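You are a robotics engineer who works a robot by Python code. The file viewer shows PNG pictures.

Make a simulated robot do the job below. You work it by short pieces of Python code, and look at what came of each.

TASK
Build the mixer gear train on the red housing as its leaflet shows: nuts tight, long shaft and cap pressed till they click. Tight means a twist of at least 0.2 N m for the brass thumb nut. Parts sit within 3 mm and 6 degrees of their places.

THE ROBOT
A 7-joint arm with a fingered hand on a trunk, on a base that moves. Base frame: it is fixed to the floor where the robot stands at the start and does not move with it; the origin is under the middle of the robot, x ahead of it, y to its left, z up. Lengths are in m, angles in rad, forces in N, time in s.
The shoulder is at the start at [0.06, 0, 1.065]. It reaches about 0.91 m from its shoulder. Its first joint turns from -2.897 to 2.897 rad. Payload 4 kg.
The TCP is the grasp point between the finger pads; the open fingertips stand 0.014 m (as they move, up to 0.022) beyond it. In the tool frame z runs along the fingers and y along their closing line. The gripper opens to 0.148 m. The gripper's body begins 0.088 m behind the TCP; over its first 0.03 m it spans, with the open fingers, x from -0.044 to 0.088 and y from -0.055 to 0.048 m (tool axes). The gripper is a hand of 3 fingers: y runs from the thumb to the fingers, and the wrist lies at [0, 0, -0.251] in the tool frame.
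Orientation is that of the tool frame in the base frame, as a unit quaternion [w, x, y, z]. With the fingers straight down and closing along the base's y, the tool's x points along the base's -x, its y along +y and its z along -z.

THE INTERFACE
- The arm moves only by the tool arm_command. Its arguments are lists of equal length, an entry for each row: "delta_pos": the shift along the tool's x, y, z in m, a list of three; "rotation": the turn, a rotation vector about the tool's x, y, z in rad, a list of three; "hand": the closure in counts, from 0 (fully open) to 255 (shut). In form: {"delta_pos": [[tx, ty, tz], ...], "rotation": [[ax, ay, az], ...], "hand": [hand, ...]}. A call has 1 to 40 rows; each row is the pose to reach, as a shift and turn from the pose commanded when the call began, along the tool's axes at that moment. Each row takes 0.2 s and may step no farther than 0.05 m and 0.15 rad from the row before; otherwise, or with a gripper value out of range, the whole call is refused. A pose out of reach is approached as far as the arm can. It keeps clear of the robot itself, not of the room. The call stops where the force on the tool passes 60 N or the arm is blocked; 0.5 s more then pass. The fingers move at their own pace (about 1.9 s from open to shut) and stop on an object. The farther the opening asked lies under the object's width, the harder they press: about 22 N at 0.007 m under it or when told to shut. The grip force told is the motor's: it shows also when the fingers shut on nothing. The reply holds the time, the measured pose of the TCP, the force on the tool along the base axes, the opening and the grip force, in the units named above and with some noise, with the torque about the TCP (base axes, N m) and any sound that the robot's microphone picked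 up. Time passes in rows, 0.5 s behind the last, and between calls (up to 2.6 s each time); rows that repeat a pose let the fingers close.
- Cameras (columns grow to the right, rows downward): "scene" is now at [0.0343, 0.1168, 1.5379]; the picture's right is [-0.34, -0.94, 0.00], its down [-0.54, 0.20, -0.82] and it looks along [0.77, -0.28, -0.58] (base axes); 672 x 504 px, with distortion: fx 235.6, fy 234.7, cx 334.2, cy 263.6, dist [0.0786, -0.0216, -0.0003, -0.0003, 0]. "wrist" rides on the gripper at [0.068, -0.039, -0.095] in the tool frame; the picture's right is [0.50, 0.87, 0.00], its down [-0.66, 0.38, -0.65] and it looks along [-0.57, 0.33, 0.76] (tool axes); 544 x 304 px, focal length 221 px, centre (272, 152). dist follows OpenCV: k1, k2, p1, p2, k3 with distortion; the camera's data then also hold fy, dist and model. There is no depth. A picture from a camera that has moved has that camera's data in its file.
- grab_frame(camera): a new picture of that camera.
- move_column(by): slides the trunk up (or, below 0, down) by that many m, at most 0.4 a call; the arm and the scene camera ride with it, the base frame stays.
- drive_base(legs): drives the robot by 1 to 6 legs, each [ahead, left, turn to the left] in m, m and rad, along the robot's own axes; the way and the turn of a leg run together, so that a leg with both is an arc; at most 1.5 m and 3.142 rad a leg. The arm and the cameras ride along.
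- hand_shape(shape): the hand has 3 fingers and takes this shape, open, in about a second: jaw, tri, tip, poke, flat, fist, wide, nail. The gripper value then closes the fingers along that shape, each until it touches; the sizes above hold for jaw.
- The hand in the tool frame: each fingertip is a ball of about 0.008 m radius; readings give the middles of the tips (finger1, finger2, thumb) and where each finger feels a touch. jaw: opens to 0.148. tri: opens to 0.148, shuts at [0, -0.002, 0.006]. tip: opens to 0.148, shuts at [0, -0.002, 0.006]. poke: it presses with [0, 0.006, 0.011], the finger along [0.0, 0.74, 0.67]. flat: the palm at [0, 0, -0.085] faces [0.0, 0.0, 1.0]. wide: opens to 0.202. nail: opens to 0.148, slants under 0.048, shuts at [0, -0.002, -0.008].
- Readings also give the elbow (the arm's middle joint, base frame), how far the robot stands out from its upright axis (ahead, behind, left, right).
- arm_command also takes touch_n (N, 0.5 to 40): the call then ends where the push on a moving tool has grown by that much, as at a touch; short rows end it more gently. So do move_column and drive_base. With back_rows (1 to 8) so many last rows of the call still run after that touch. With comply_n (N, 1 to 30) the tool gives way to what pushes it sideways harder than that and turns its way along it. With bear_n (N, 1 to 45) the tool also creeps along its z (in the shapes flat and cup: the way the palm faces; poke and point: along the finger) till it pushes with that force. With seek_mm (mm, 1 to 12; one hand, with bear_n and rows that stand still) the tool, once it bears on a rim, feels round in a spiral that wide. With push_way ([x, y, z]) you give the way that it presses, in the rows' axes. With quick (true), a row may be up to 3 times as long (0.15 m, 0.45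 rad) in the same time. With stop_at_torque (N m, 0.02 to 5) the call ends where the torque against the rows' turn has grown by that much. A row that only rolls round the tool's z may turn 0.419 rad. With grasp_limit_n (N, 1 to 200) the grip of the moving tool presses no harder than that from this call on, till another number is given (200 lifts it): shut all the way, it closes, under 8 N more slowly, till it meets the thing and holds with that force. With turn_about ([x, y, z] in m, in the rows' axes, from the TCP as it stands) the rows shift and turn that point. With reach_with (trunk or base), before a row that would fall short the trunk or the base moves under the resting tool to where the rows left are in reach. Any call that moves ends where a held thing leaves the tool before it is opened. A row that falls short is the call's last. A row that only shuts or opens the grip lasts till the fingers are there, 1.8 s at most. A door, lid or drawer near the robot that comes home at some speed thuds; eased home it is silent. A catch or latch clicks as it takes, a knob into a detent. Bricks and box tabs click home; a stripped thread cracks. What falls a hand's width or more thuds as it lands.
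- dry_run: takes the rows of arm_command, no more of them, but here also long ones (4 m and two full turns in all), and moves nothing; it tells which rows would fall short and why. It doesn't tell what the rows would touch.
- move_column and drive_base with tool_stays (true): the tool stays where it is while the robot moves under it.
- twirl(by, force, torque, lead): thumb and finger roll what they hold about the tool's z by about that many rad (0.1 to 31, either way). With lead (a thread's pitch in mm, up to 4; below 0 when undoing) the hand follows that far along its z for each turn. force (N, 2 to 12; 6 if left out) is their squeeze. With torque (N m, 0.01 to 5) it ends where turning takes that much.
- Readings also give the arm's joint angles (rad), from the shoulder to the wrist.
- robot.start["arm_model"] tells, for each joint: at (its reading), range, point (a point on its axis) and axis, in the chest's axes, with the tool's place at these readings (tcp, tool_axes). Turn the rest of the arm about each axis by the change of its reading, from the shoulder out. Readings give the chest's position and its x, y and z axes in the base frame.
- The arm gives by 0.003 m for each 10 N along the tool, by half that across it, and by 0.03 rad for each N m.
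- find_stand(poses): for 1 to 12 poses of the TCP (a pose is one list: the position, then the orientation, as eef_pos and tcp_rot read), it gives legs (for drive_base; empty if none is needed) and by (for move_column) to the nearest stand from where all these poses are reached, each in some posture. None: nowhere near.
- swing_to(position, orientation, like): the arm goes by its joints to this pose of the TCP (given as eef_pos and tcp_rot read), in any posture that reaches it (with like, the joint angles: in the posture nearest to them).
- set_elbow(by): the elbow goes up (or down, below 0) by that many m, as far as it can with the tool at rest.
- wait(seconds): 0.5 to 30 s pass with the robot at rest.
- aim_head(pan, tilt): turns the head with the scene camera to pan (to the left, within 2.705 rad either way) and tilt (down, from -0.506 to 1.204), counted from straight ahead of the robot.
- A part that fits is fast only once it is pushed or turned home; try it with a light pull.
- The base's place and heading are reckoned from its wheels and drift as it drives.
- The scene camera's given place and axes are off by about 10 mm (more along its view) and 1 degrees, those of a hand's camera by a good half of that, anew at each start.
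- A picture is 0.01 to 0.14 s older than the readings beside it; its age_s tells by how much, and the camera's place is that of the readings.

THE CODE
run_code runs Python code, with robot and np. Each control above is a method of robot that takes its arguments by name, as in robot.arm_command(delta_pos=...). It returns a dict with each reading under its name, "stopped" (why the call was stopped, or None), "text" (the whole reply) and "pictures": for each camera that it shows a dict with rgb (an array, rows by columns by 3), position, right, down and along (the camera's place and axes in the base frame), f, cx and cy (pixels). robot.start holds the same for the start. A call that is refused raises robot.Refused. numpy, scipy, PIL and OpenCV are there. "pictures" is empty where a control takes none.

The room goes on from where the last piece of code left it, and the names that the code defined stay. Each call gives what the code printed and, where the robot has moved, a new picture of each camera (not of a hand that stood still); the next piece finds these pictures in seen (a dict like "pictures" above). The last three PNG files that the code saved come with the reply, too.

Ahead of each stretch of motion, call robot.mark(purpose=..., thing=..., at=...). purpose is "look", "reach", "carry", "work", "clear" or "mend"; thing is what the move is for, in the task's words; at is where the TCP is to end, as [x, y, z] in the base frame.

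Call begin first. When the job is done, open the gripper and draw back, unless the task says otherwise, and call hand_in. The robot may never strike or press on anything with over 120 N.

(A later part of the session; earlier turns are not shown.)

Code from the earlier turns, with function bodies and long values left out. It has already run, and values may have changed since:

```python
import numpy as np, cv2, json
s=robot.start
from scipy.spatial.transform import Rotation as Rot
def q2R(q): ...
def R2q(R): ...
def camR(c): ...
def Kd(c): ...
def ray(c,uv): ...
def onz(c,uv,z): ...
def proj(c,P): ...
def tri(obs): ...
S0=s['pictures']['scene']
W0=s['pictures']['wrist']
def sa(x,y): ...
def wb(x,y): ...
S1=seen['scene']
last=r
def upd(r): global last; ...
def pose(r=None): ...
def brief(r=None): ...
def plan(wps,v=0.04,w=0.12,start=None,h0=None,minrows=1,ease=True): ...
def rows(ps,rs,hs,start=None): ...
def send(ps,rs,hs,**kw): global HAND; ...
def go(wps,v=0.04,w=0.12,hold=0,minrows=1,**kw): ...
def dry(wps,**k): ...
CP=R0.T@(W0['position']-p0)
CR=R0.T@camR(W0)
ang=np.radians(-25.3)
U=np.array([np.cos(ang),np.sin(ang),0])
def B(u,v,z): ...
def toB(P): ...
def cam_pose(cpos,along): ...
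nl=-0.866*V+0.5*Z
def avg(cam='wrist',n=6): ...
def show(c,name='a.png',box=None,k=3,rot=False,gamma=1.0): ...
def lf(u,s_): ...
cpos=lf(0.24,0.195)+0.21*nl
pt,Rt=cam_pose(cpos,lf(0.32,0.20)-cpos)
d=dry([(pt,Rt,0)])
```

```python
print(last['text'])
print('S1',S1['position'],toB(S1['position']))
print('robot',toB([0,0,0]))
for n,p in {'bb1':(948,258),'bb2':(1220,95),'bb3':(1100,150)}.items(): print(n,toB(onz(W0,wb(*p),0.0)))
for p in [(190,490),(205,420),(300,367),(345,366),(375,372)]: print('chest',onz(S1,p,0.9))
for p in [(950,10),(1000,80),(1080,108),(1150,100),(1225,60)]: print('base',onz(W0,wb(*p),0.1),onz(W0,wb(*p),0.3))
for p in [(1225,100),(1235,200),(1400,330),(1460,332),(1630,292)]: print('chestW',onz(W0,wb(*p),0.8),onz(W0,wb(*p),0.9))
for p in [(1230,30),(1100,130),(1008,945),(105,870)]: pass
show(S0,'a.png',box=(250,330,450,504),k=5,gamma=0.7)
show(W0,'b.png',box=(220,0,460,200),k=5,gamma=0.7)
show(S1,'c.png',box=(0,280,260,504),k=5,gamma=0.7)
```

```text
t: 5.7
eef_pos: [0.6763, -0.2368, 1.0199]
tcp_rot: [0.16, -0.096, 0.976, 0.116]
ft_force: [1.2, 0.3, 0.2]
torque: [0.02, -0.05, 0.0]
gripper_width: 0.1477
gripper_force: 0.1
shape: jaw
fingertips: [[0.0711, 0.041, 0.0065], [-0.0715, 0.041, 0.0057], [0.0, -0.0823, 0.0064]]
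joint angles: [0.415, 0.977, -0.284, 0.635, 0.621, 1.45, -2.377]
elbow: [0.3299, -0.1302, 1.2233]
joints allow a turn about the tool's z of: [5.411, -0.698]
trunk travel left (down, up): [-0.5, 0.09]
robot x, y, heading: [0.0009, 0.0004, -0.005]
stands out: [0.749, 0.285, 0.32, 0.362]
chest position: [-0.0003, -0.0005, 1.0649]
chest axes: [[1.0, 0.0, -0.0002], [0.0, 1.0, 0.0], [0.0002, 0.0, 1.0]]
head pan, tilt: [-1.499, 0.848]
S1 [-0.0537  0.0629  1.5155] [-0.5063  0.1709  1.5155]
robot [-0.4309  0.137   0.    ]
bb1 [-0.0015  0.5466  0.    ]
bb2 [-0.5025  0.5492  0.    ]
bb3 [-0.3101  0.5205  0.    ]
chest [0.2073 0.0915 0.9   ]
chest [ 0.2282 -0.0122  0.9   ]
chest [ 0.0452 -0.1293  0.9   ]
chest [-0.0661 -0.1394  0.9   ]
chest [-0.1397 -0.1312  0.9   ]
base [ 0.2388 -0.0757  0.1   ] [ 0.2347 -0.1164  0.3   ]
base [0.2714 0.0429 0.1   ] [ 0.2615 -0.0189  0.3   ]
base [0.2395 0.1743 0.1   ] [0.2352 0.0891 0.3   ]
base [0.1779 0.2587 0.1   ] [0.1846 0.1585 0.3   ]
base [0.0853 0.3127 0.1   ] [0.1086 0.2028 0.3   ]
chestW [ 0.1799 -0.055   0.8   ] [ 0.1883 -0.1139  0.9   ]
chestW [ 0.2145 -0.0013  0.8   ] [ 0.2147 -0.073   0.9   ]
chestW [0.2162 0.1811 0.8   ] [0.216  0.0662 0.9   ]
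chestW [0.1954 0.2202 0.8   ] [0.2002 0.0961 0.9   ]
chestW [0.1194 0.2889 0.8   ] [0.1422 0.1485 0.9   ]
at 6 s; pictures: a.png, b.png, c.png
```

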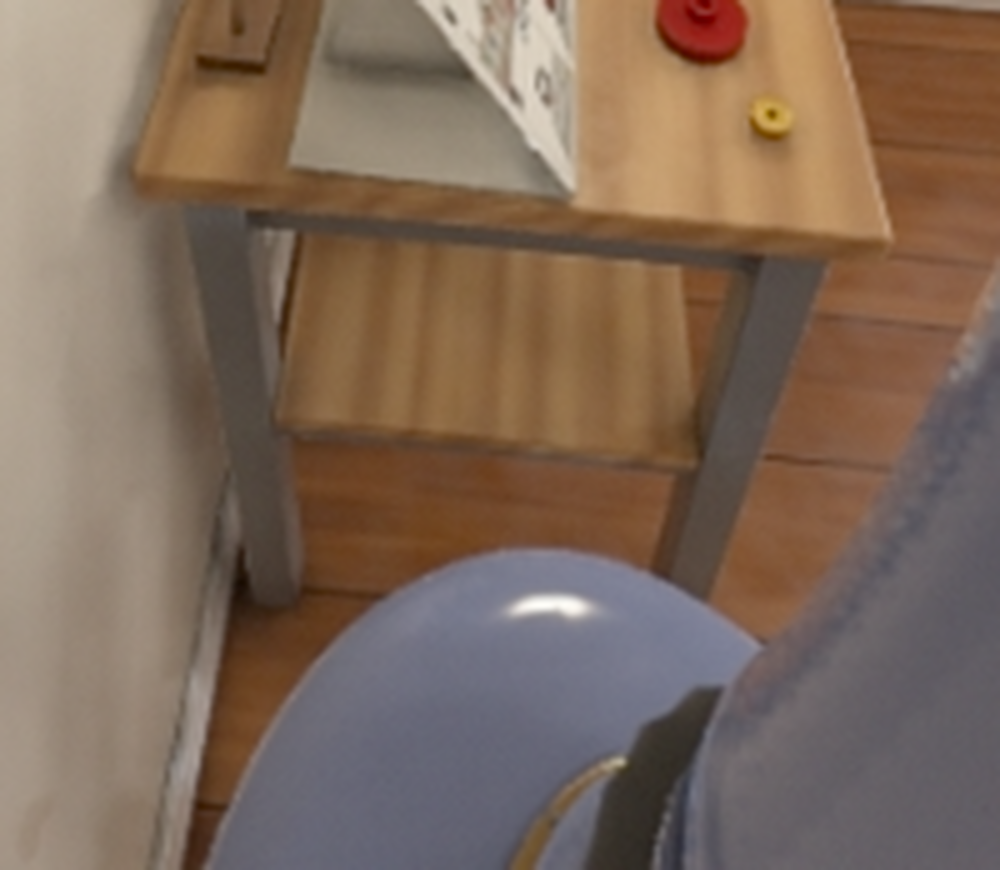

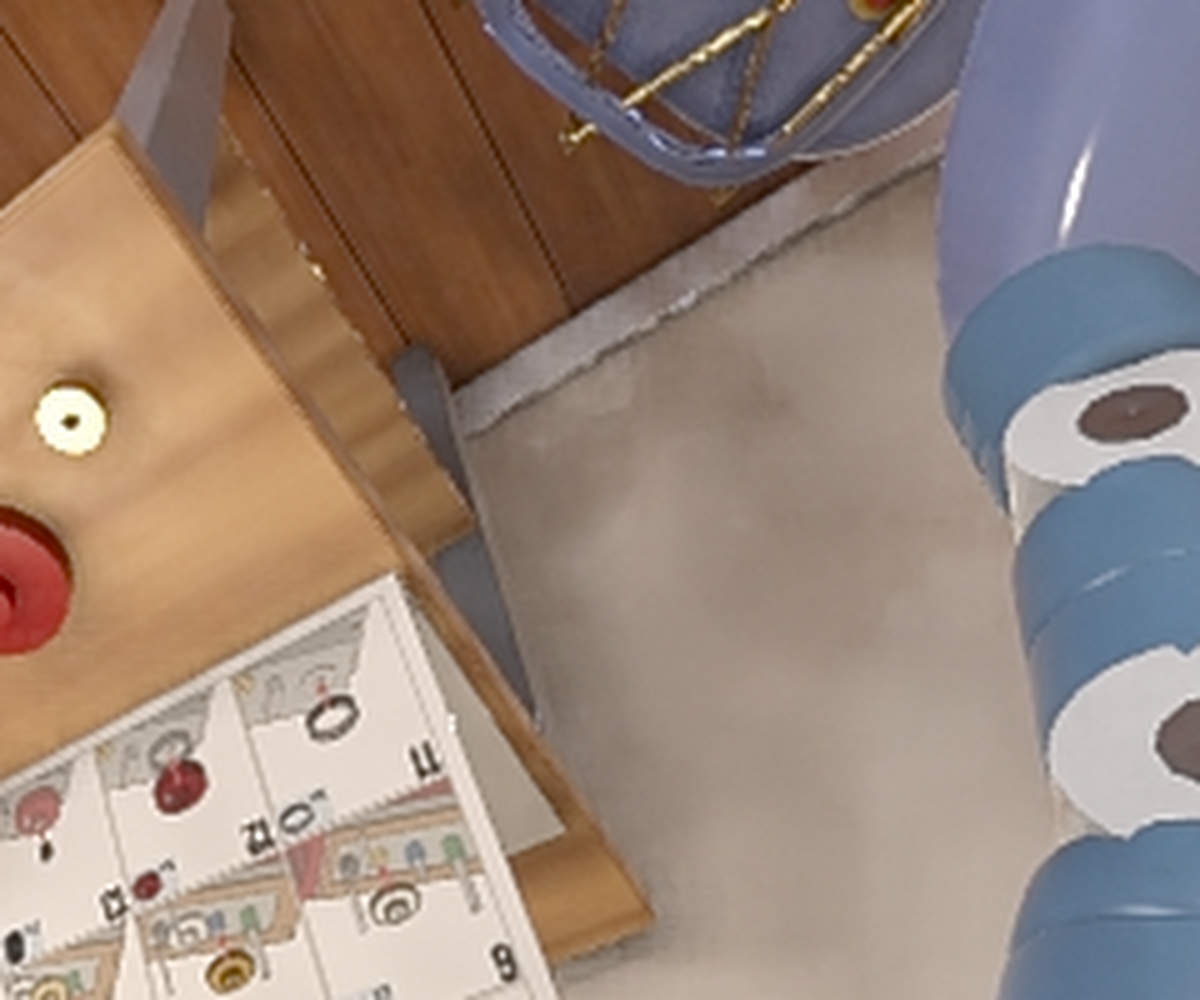

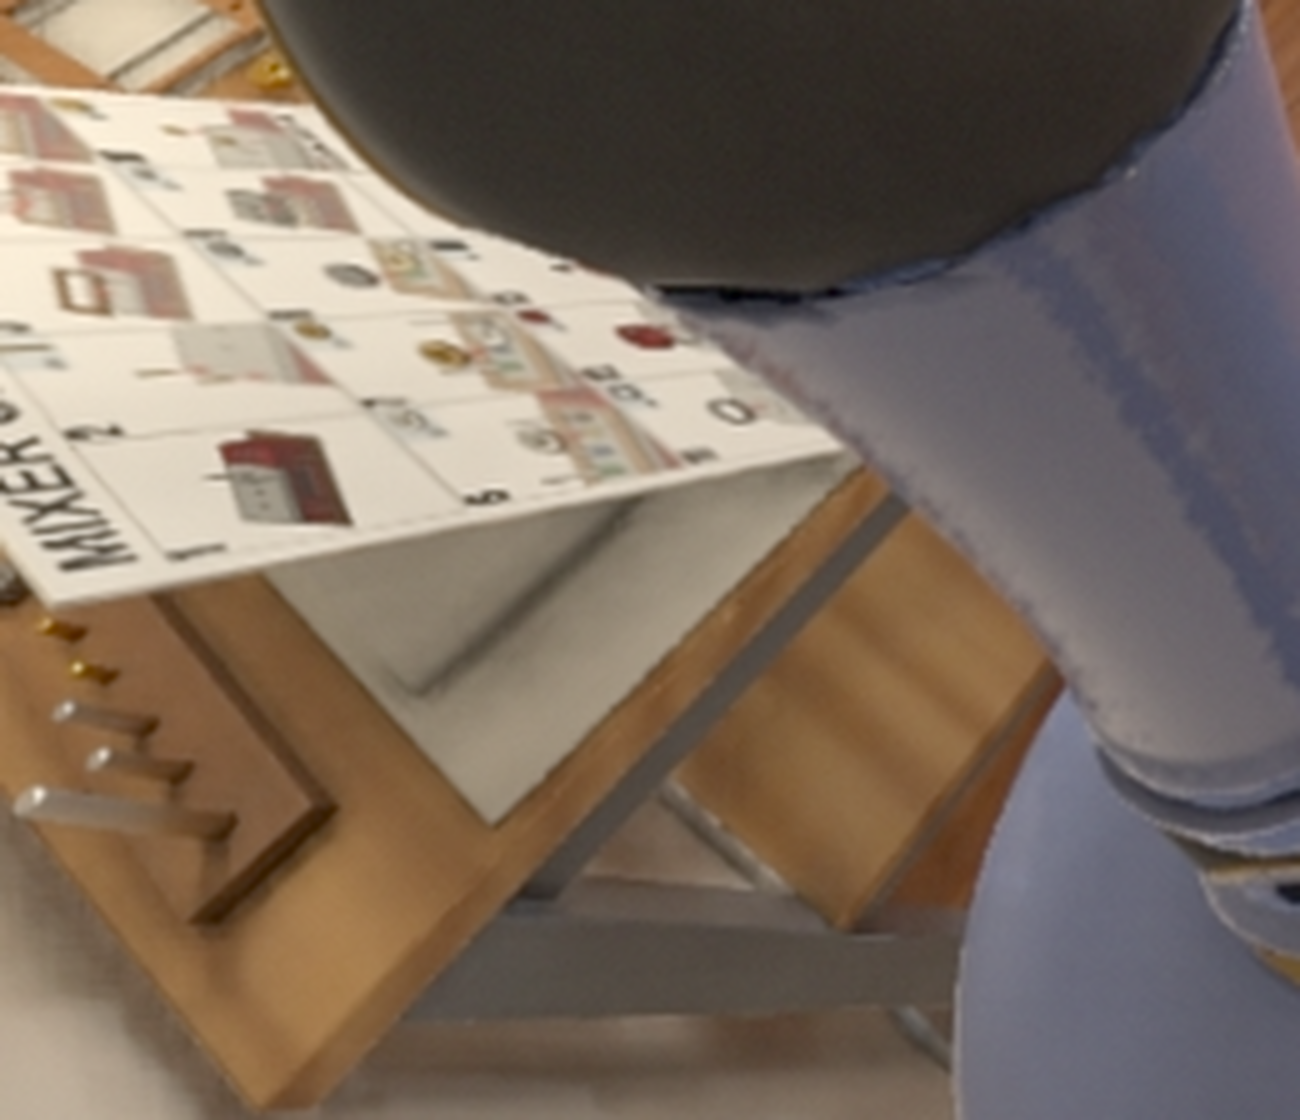

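```python
def leg_to(target_xy,target_h,cur=None):
    x,y,h=cur if cur is not None else last['robot x, y, heading']
    d=np.array(target_xy[:2])-[x,y]; c,s_=np.cos(h),np.sin(h)
    d=np.array([c*d[0]+s_*d[1],-s_*d[0]+c*d[1]]); th=target_h-h
    if abs(th)<1e-4: return [float(d[0]),float(d[1]),0.0]
    Vm=np.array([[np.sin(th),-(1-np.cos(th))],[1-np.cos(th),np.sin(th)]])/th
    a=np.linalg.solve(Vm,d); return [float(a[0]),float(a[1]),float(th)]
A_xy=B(-0.288,0.15,0); lg=leg_to(A_xy,ang); print(A_xy,lg)
robot.mark(purpose='reach',thing='brass dowel',at=last['eef_pos'])
r=upd(robot.drive_base(legs=[lg],tool_stays=True)); print(r['text'])
print(toB(np.r_[r['robot x, y, heading'][:2],0]))
r=upd(robot.aim_head(pan=0.0,tilt=0.85))
```

```text
[ 0.1347 -0.0493  0.    ] [0.1426429069792891, -0.01899104493218792, -0.4365683007545654]
t: 9.9
eef_pos: [0.6755, -0.2421, 1.022]
tcp_rot: [0.161, -0.087, 0.977, 0.113]
ft_force: [0.2, 0.1, 0.3]
torque: [0.0, 0.03, -0.01]
gripper_width: 0.1477
gripper_force: 0.1
shape: jaw
fingertips: [[0.0711, 0.041, 0.0065], [-0.0715, 0.041, 0.0057], [0.0, -0.0823, 0.0064]]
joint angles: [-0.086, 0.408, -0.19, 1.616, 0.524, 1.047, -2.531]
elbow: [0.3407, -0.1442, 1.3586]
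trunk travel left (down, up): [-0.5, 0.09]
robot x, y, heading: [0.1329, -0.0525, -0.45]
stands out: [0.634, 0.327, 0.32, 0.324]
chest position: [0.1342, -0.0494, 1.0651]
chest axes: [[0.9013, -0.4332, 0.0001], [0.4332, 0.9013, -0.0001], [0.0, 0.0001, 1.0]]
head pan, tilt: [-1.499, 0.848]
[-0.2883  0.1463  0.    ]
at 12 s; pictures: scene, wrist
```

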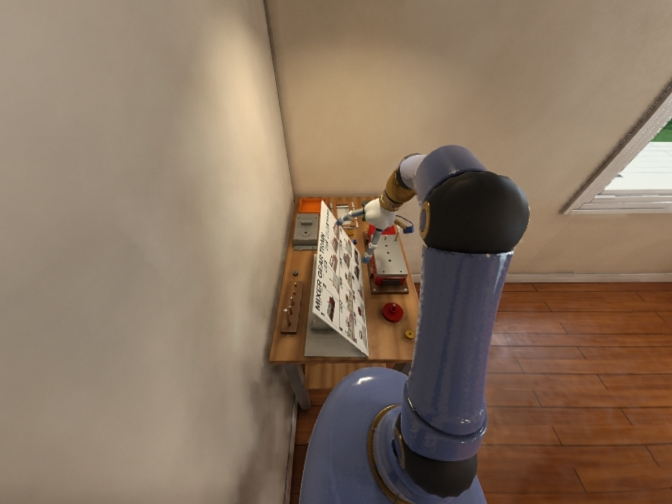

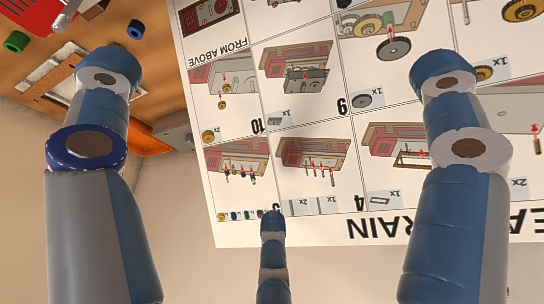

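```python
L3=seen['wrist']; S2=seen['scene']
Rd0=np.diag([-1.,1,-1])
def Rdown(phi_deg,tilt_deg=0):
    a=ang+np.radians(phi_deg)
    R=Rot.from_euler('z',a-np.radians(30)).as_matrix()@Rd0
    ax=np.array([np.sin(a),-np.cos(a),0])   # fingers lean toward the view direction
    return Rot.from_rotvec(ax*np.radians(tilt_deg)).as_matrix()@R
print(Rdown(0,10)[:,2]@U)
pt=B(0.29,0.11,0.945)
robot.mark(purpose='look',thing='red housing',at=pt.tolist())
r=go([(pt,Rdown(0),0)])
def snap(n=5):
    c=avg('wrist',n); c['tp'],c['tR']=pose(); c['w']=last['gripper_width']; return c
H1=snap(); show(H1,'a.png',k=3)
```

```text
0.1736481776669303
t 14.6 pos [0.6398, -0.3344, 0.9451] F [-0.9, 0.0, 0.0] T [0.0, 0.01, -0.01] w 0.1477 gf 0.0 stop None
   | joints allow a turn about the tool's z of: [4.887, -2.443]
at 15 s; pictures: scene, wrist, a.png
```

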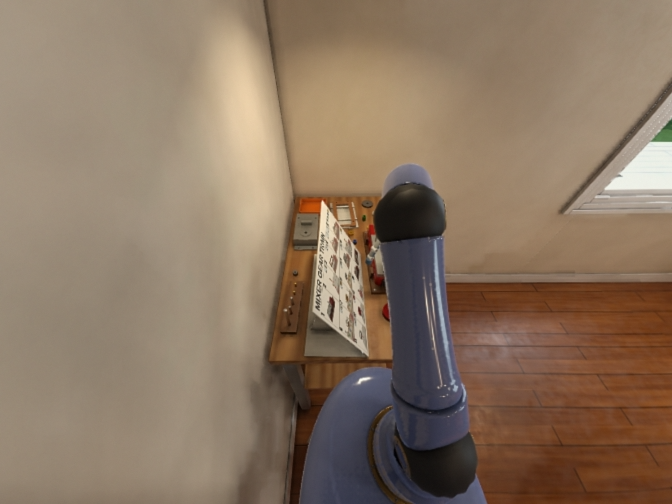

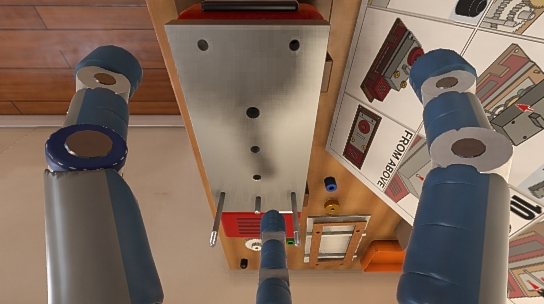

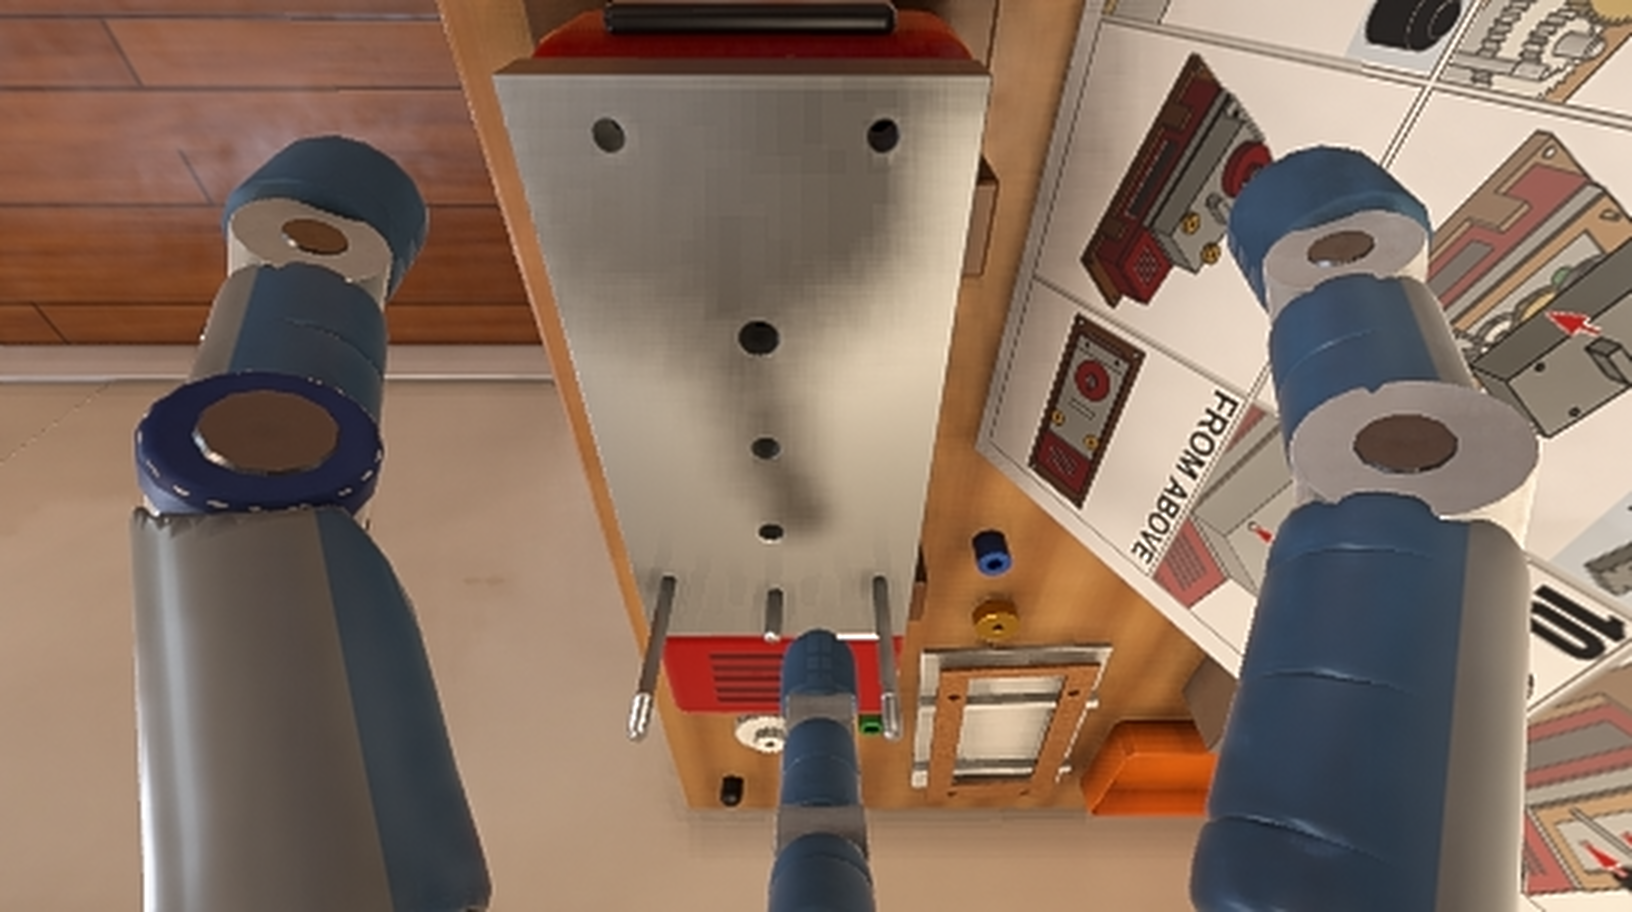

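```python
robot.mark(purpose='reach',thing='brass dowel',at=(pose()[0]+[0,0,0.08]).tolist())
r=upd(robot.move_column(by=0.08)); print(r['text'])
H2=snap(); show(H2,'a.png',k=3)
show(H1,'b.png',box=(150,0,350,260),k=5)
```

```text
t: 16.2
eef_pos: [0.6408, -0.3345, 1.0239]
tcp_rot: [0.001, 0.464, 0.886, 0.002]
ft_force: [0.5, -0.1, 1.1]
torque: [-0.01, 0.01, 0.01]
gripper_width: 0.1477
gripper_force: 0.0
shape: jaw
fingertips: [[0.0711, 0.041, 0.0065], [-0.0715, 0.041, 0.0057], [0.0, -0.0823, 0.0064]]
joint angles: [-0.284, 0.658, -0.538, 1.485, 0.365, 1.096, -1.382]
elbow: [0.4095, -0.1321, 1.395]
trunk travel left (down, up): [-0.58, 0.01]
robot x, y, heading: [0.1329, -0.0525, -0.45]
stands out: [0.67, 0.328, 0.329, 0.324]
chest position: [0.1347, -0.05, 1.1461]
chest axes: [[0.9014, -0.4331, 0.0], [0.4331, 0.9014, -0.0001], [0.0, 0.0, 1.0]]
head pan, tilt: [0.0, 0.848]
at 16 s; pictures: scene, wrist, a.png, b.png
```

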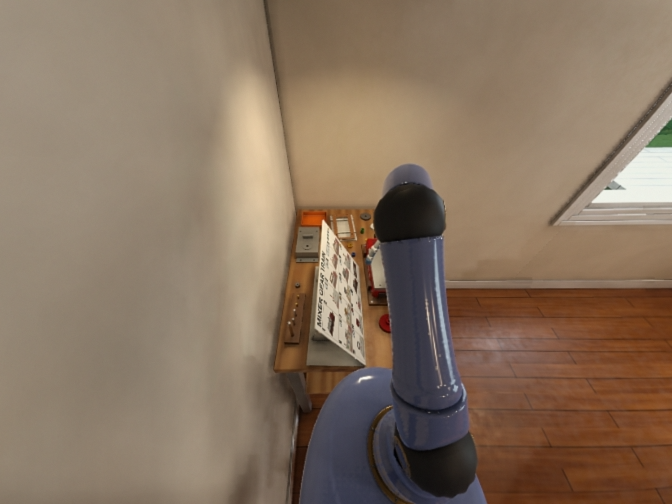

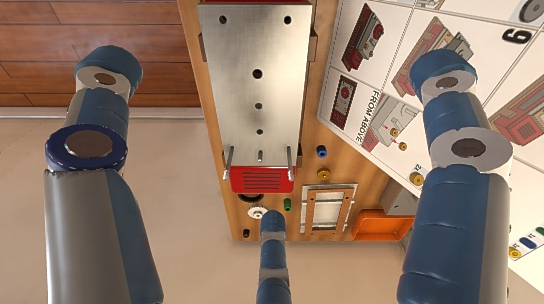

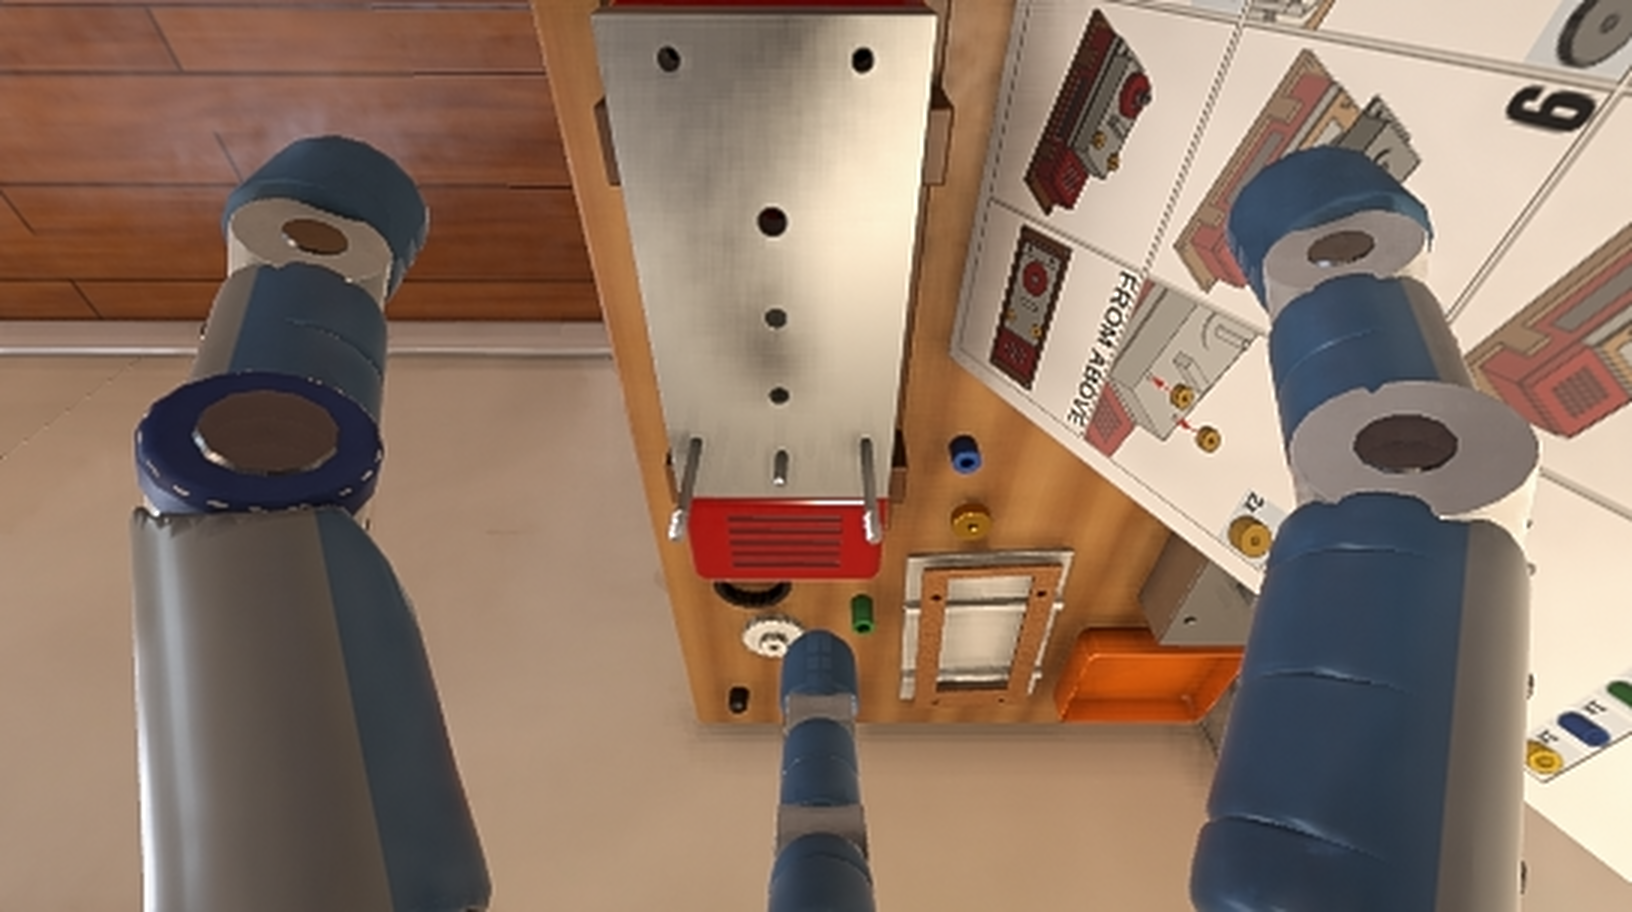

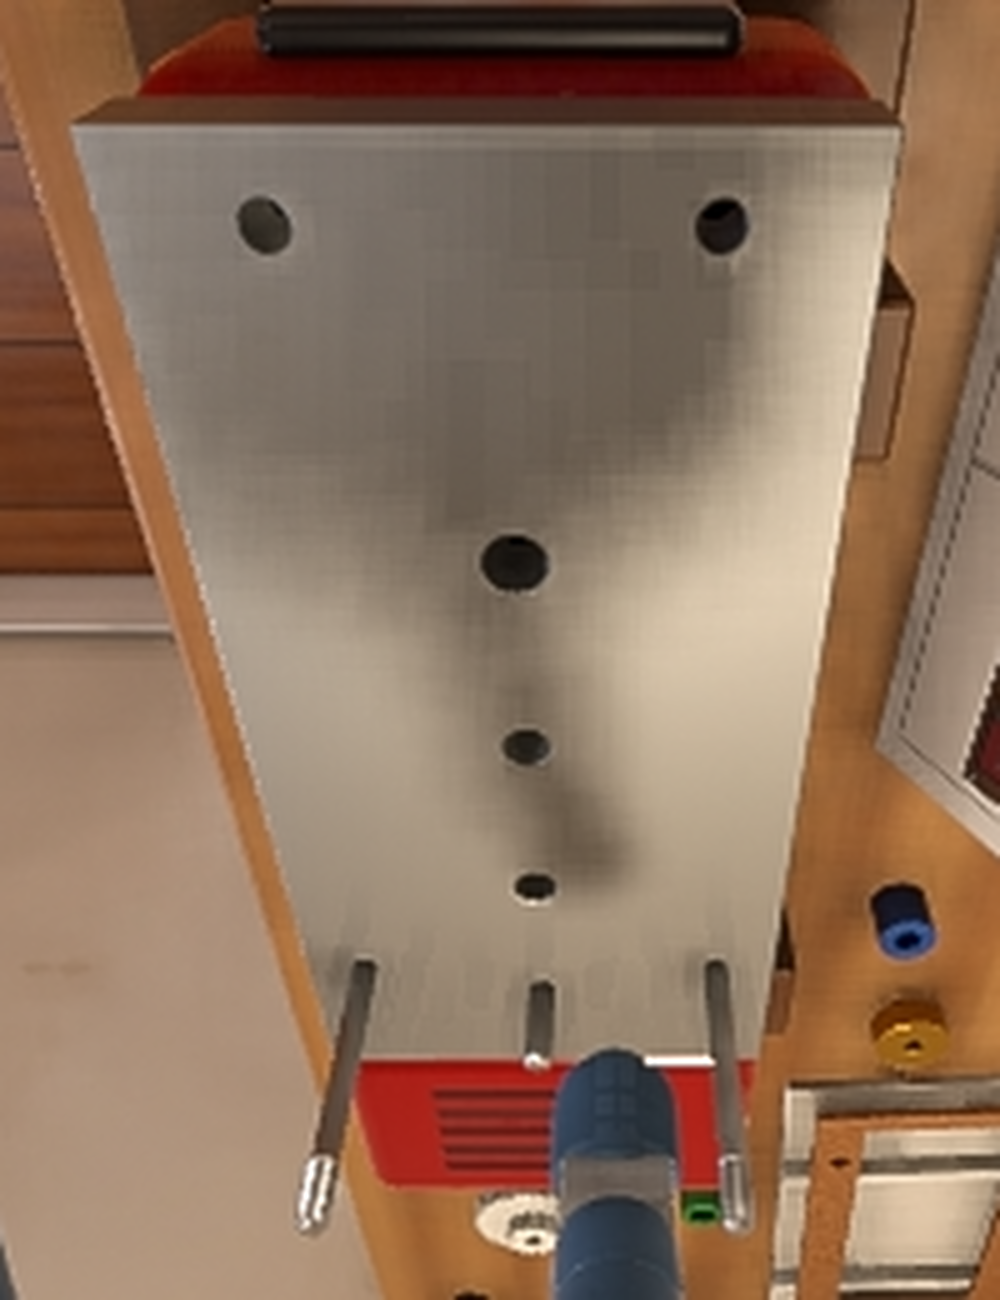

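```python
fs=[robot.grab_frame(camera='wrist') for i in range(8)]
print(fs[0].keys())
fs=[f['pictures']['wrist'] if 'pictures' in f else f for f in fs]
for f in fs: print(f['position'],f['along'],f['right'])
def blob(c,uv,r=9,dark=True,frac=0.5):
    g=c['rgb'].astype(np.float32).mean(2); k=8
    x0,y0=int(round(uv[0]))-r,int(round(uv[1]))-r
    p=cv2.resize(g[max(y0,0):y0+2*r+1,max(x0,0):x0+2*r+1],None,fx=k,fy=k,interpolation=cv2.INTER_CUBIC)
    x0,y0=max(x0,0),max(y0,0)
    if not dark: p=-p
    bg=np.median(np.r_[p[0],p[-1],p[:,0],p[:,-1]]); cy_,cx_=int((uv[1]-y0+0.5)*k),int((uv[0]-x0+0.5)*k)
    fg=np.median(p[cy_-12:cy_+12,cx_-12:cx_+12])
    m=(p<fg+(bg-fg)*frac).astype(np.uint8)
    n,lab=cv2.connectedComponents(m); m=(lab==lab[cy_,cx_]).astype(np.uint8)
    cs,_=cv2.findContours(m,cv2.RETR_EXTERNAL,cv2.CHAIN_APPROX_NONE)
    e=cv2.fitEllipse(max(cs,key=len))
    return np.array([x0+(e[0][0]+0.5)/k-0.5,y0+(e[0][1]+0.5)/k-0.5]),np.array(e[1])/k
h1={'dF':(608,134),'dB':(883,135),'sL':(758,338),'sM':(765,447),'sR':(770,532)}
h2={'dF':(668,59),'dB':(862,60),'sL':(772,221),'sM':(776,317),'sR':(779,395)}
OBS=[]
for k in h1:
    a,ea=blob(H1,wb(*h1[k]),10);b,eb=blob(H2,wb(*h2[k]),8)
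    OBS+=[(H1,k,a),(H2,k,b)]
    P,e=tri([(H1,a),(H2,b)]); d1=(P-H1['position'])@H1['along']
    print(k,a,b,toB(P),e,ea*d1/221)
for k,a,b in [('studF_top',(636,733),(676,536)),('studB_top',(892,733),(873,537)),('mot_top',(772,633),(780,480)),('studF',(668,579),(695,440)),('studB',(879,579),(866,440)),('mot',(774,593),(781,454)),('blue',(994,564),(966,463)),('nut2',(997,627),(972,526)),('c1',(496,75),(593,14)),('c2',(989,75),(935,14))]:
    P,e=tri([(H1,wb(*a)),(H2,wb(*b))]); print(k,toB(P),e)
```

```text
dict_keys(['stopped', 'text', 'taken', 'pictures'])
[ 0.5707 -0.2996  1.1191] [ 0.5943 -0.2785 -0.7545] [0.4268 0.9043 0.0024]
[ 0.5707 -0.2996  1.1191] [ 0.5943 -0.2785 -0.7545] [0.4268 0.9043 0.0024]
[ 0.5707 -0.2996  1.1191] [ 0.5943 -0.2785 -0.7545] [0.4268 0.9043 0.0024]
[ 0.5707 -0.2996  1.1191] [ 0.5943 -0.2785 -0.7545] [0.4268 0.9043 0.0024]
[ 0.5707 -0.2996  1.1191] [ 0.5943 -0.2785 -0.7545] [0.4268 0.9043 0.0024]
[ 0.5707 -0.2996  1.1191] [ 0.5943 -0.2785 -0.7545] [0.4268 0.9043 0.0024]
[ 0.5707 -0.2996  1.1191] [ 0.5943 -0.2785 -0.7545] [0.4268 0.9043 0.0024]
[ 0.5707 -0.2996  1.1191] [ 0.5943 -0.2785 -0.7545] [0.4268 0.9043 0.0024]
dF [202.3325  44.6881] [222.418   19.3223] [0.2555 0.0637 0.8793] [0.0001, 0.0001] [0.0065 0.008 ]
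dB [293.7852  44.7819] [287.0659  19.5986] [0.2558 0.125  0.8789] [0.0001, 0.0001] [0.0067 0.0076]
sL [252.3578 112.1582] [256.8905  73.4957] [0.3074 0.0941 0.8793] [0.0, 0.0] [0.0092 0.0108]
sM [254.6945 148.9688] [258.1187 105.6633] [0.3468 0.0939 0.8797] [0.0001, 0.0001] [0.0067 0.0084]
sR [256.6455 176.7559] [259.2585 131.3702] [0.3849 0.0939 0.8798] [0.0001, 0.0001] [0.0052 0.0085]
studF_top [0.4107 0.054  0.9397] [0.0, 0.0]
studB_top [0.4112 0.1329 0.9399] [0.0001, 0.0001]
mot_top [0.4184 0.0936 0.8986] [0.0, 0.0]
studF [0.4098 0.0539 0.8805] [0.0003, 0.0003]
studB [0.4087 0.1332 0.882 ] [0.0001, 0.0001]
mot [0.418  0.0935 0.881 ] [0.0001, 0.0001]
blue [0.4858 0.2036 0.8108] [0.0004, 0.0004]
nut2 [0.5442 0.2161 0.8097] [0.0, 0.0]
c1 [0.2433 0.0428 0.8802] [0.0001, 0.0001]
c2 [0.2428 0.1456 0.8844] [0.0001, 0.0001]
at 16 s; pictures: none, as the robot has not moved
```

```python
wps=[(B(0.25,0.19,1.105),None,0),(B(0.21,0.30,1.12),None,20),(B(0.19,0.425,1.115),Rdown(0),60)]
d=dry(wps)
if 'every row' in d['text']:
    robot.mark(purpose='reach',thing='brass dowel',at=wps[-1][0].tolist())
    r=go(wps); print(r['fingertips'],r['elbow'])
    K1=snap(); show(K1,'a.png',k=3); show(avg('scene',3),'b.png',box=(230,130,430,400),k=4)
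```

```text
every row is in reach
fingertips at the last pose, as now bent (base frame): [[0.677, 0.077, 1.109], [0.758, -0.039, 1.109], [0.616, -0.051, 1.11]]
t 18.8 pos [0.6843, -0.0036, 1.1161] F [-0.4, 0.8, -0.9] T [0.01, 0.01, 0.0] w 0.1176 gf 0.1 stop None
   | joints allow a turn about the tool's z of: [4.189, -2.618]
[[0.0568, 0.033, 0.0057], [-0.0569, 0.033, 0.0059], [-0.0003, -0.065, 0.0057]] [0.365, -0.0053, 1.4249]
at 19 s; pictures: scene, wrist, a.png, b.png
```

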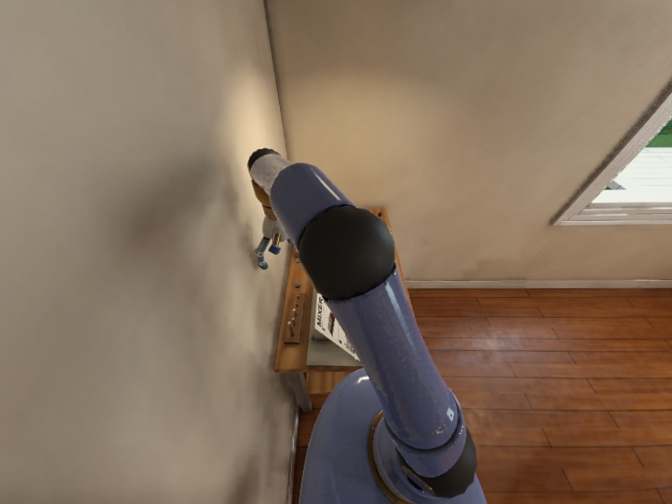

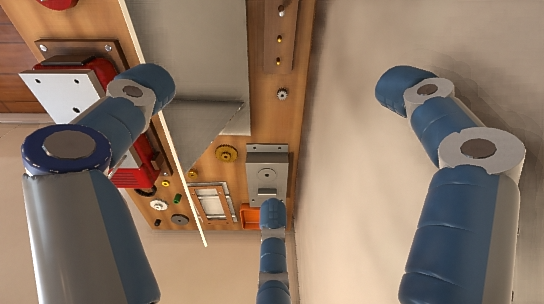

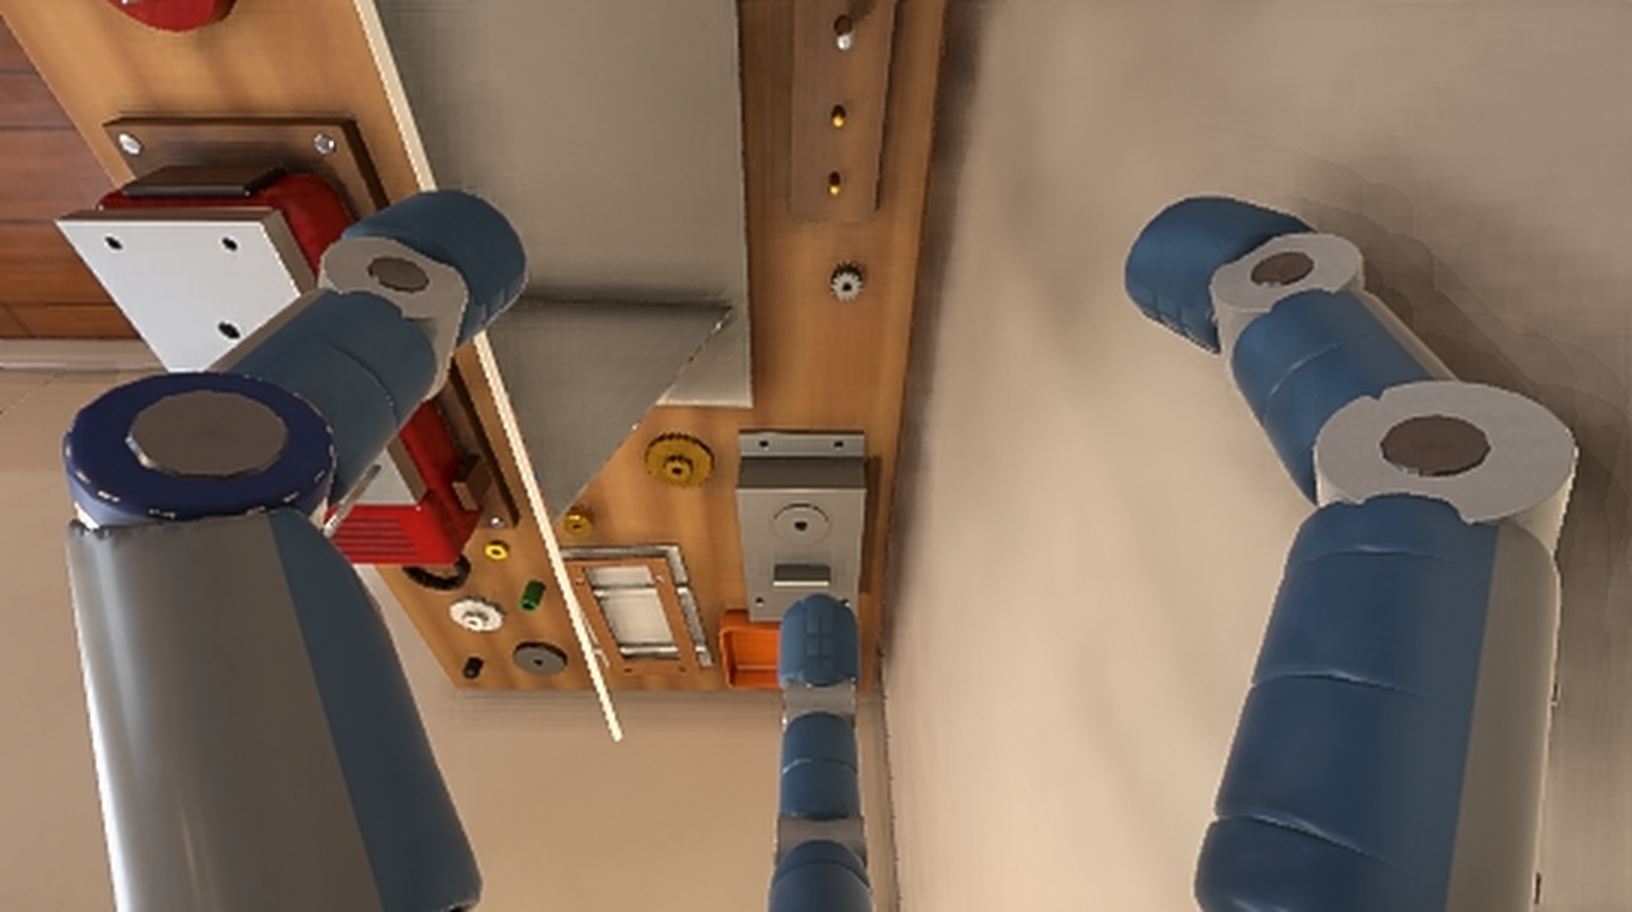

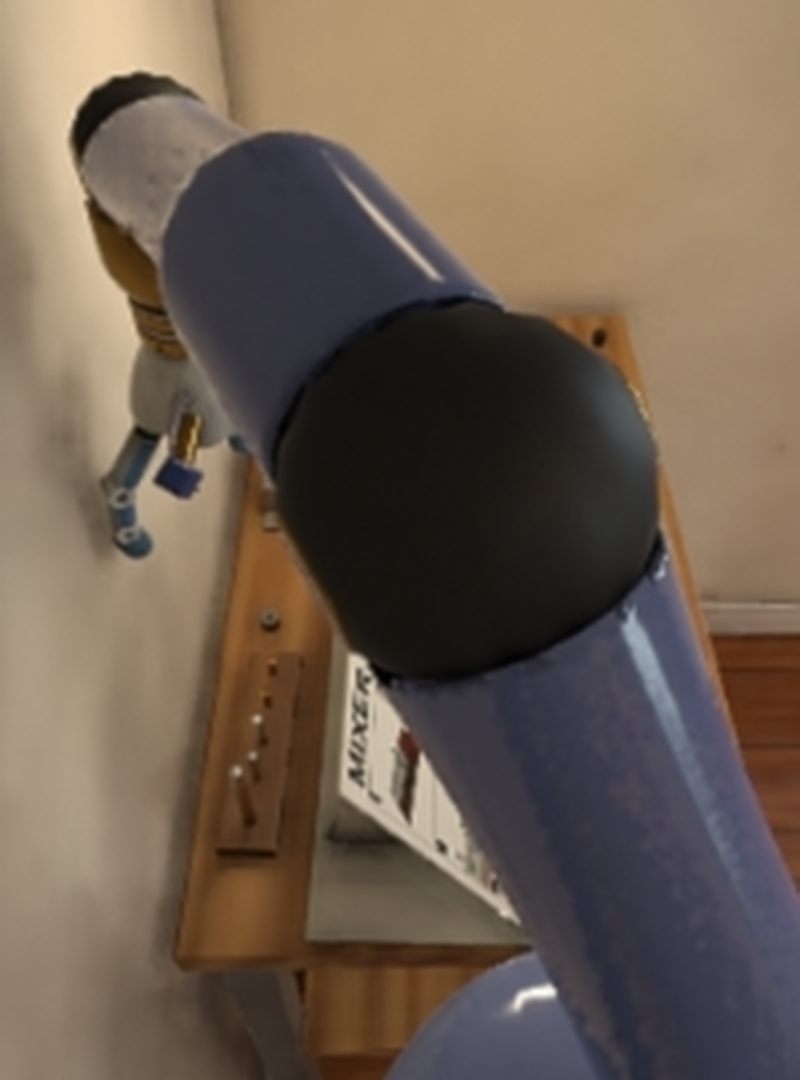

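```python
S3=seen['scene']
def onplane(c,uv,p0,n):
    o,v=ray(c,uv); return o+v*((p0-o)@n)/(v@n)
P,e=tri([(K1,wb(617,738)),(L3,(215,247.5))]); print('leaf tr',toB(P),e)
ztop=P[2]
print([toB(onz(K1,wb(*p),ztop)) for p in [(367,0),(428,190),(617,738)]])
ZT=0.797
print('back edge',[toB(onz(K1,wb(*p),ZT)) for p in [(947,0),(912,340),(875,688)]],'far edge',[toB(onz(K1,wb(*p),ZT)) for p in [(458,688),(700,688)]])
for uu in (0.87,0.89,0.91): print('corner',toB(onplane(K1,wb(890,800),B(uu,0,0),U)),toB(onplane(S3,(272,50),B(uu,0,0),U)))
for n,p in {'short2':(843,25),'dow1':(838,110),'dow2':(834,178),'rackend':(836,220)}.items(): print(n,toB(onz(K1,wb(*p),ZT+0.012)))
for n,p in {'pinion':(846,284),'brassgear':(677,465),'ysp':(497,550),'green':(530,603),'white':(476,618),'gray':(540,660),'cap':(470,672),'nut2':(576,524)}.items(): print(n,toB(onz(K1,wb(*p),ZT+0.012)))
for k,p in {'dF':(114,243),'dB':(230,244),'sL':(229,330)}.items():
    a,_=blob(K1,wb(*p),6); OBS.append((K1,k,a)); P,e=tri([(c,uv) for c,kk,uv in OBS if kk==k]); print(k,toB(P),e)
# knuckles
f1=np.array([0.866,0.5,0]);n1=np.array([0.5,-0.866,0])
for c,p in ((H1,(1405,445)),(K1,(1435,445)),(H1,(1340,245)),(K1,(1282,267))):
    v=CR@np.array([(p[0]/3-272.5)/220.9,(p[1]/3-152.5)/220.9,1]); t=(0.011-CP@n1)/(v@n1); q=CP+t*v; print('knuckle r,z',q@f1,q[2],'scale mm/px',t/220.9*1000)
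show(K1,'a.png',box=(240,0,340,304),k=4,gamma=0.8)
```

```text
leaf tr [0.4136 0.3316 1.0623] [0.0006, 0.0006]
[array([0.1264, 0.3424, 1.0623]), array([0.161 , 0.3404, 1.0623]), array([0.4123, 0.332 , 1.0623])]
back edge [array([0.1554, 0.4916, 0.797 ]), array([0.3566, 0.4922, 0.797 ]), array([0.827 , 0.4922, 0.797 ])] far edge [array([ 0.8307, -0.0019,  0.797 ]), array([0.8285, 0.2855, 0.797 ])]
corner [0.87   0.5044 0.9061] [0.87   0.5091 1.4427]
corner [0.89   0.5064 0.8981] [0.89   0.5128 1.44  ]
corner [0.91   0.5085 0.8901] [0.91   0.5166 1.4373]
short2 [0.1647 0.4379 0.809 ]
dow1 [0.2043 0.4361 0.809 ]
dow2 [0.2406 0.4345 0.809 ]
rackend [0.2654 0.4361 0.809 ]
pinion [0.3076 0.4433 0.809 ]
brassgear [0.4659 0.3108 0.809 ]
ysp [0.5703 0.1316 0.809 ]
green [0.6493 0.1393 0.809 ]
white [0.6746 0.0771 0.809 ]
gray [0.7511 0.1213 0.809 ]
cap [0.7758 0.0361 0.809 ]
nut2 [0.5355 0.2122 0.809 ]
dF [0.2529 0.0644 0.8833] [0.0015, 0.0019, 0.0034]
dB [0.253  0.1242 0.8839] [0.0014, 0.0019, 0.0034]
sL [0.303  0.0944 0.8847] [0.0011, 0.0021, 0.0031]
knuckle r,z 0.06274048891467784 -0.05266462825562358 scale mm/px 0.2513283817966864
knuckle r,z 0.06431783490933841 -0.05361030421447645 scale mm/px 0.24575052348446463
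knuckle r,z 0.07305094062411452 -0.024039178893862923 scale mm/px 0.33405536815909587
knuckle r,z 0.06739692711134807 -0.02354283999329128 scale mm/px 0.3441414210407997
at 19 s; pictures: a.png
```

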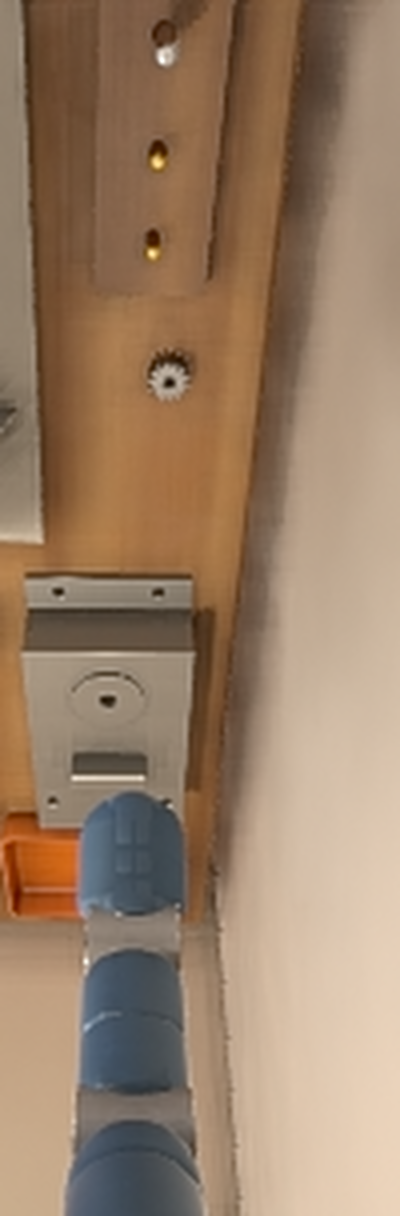

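```python
wps=[(B(0.195,0.436,1.095),Rdown(25),100),(B(0.205,0.436,0.92),Rdown(25),130)]
d=dry(wps)
if 'every row' in d['text']:
    robot.mark(purpose='reach',thing='brass dowel',at=wps[-1][0].tolist())
    r=go(wps,v=0.03); print(r['fingertips'],r['elbow'])
    K2=snap(); show(K2,'a.png',k=3); show(avg('scene',3),'b.png',box=(230,130,430,400),k=4)
```

```text
every row is in reach
fingertips at the last pose, as now bent (base frame): [[0.67, 0.055, 0.914], [0.767, -0.002, 0.913], [0.668, -0.058, 0.913]]
t 21.6 pos [0.7011, -0.0008, 0.9195] F [-0.2, -0.5, 0.2] T [-0.04, 0.03, 0.04] w 0.0726 gf 0.1 stop None
   | joints allow a turn about the tool's z of: [4.538, -2.793]
[[0.0379, 0.0222, 0.0067], [-0.0381, 0.0218, 0.0062], [0.0001, -0.0444, 0.0061]] [0.4368, 0.0028, 1.3601]
at 22 s; pictures: scene, wrist, a.png, b.png
```

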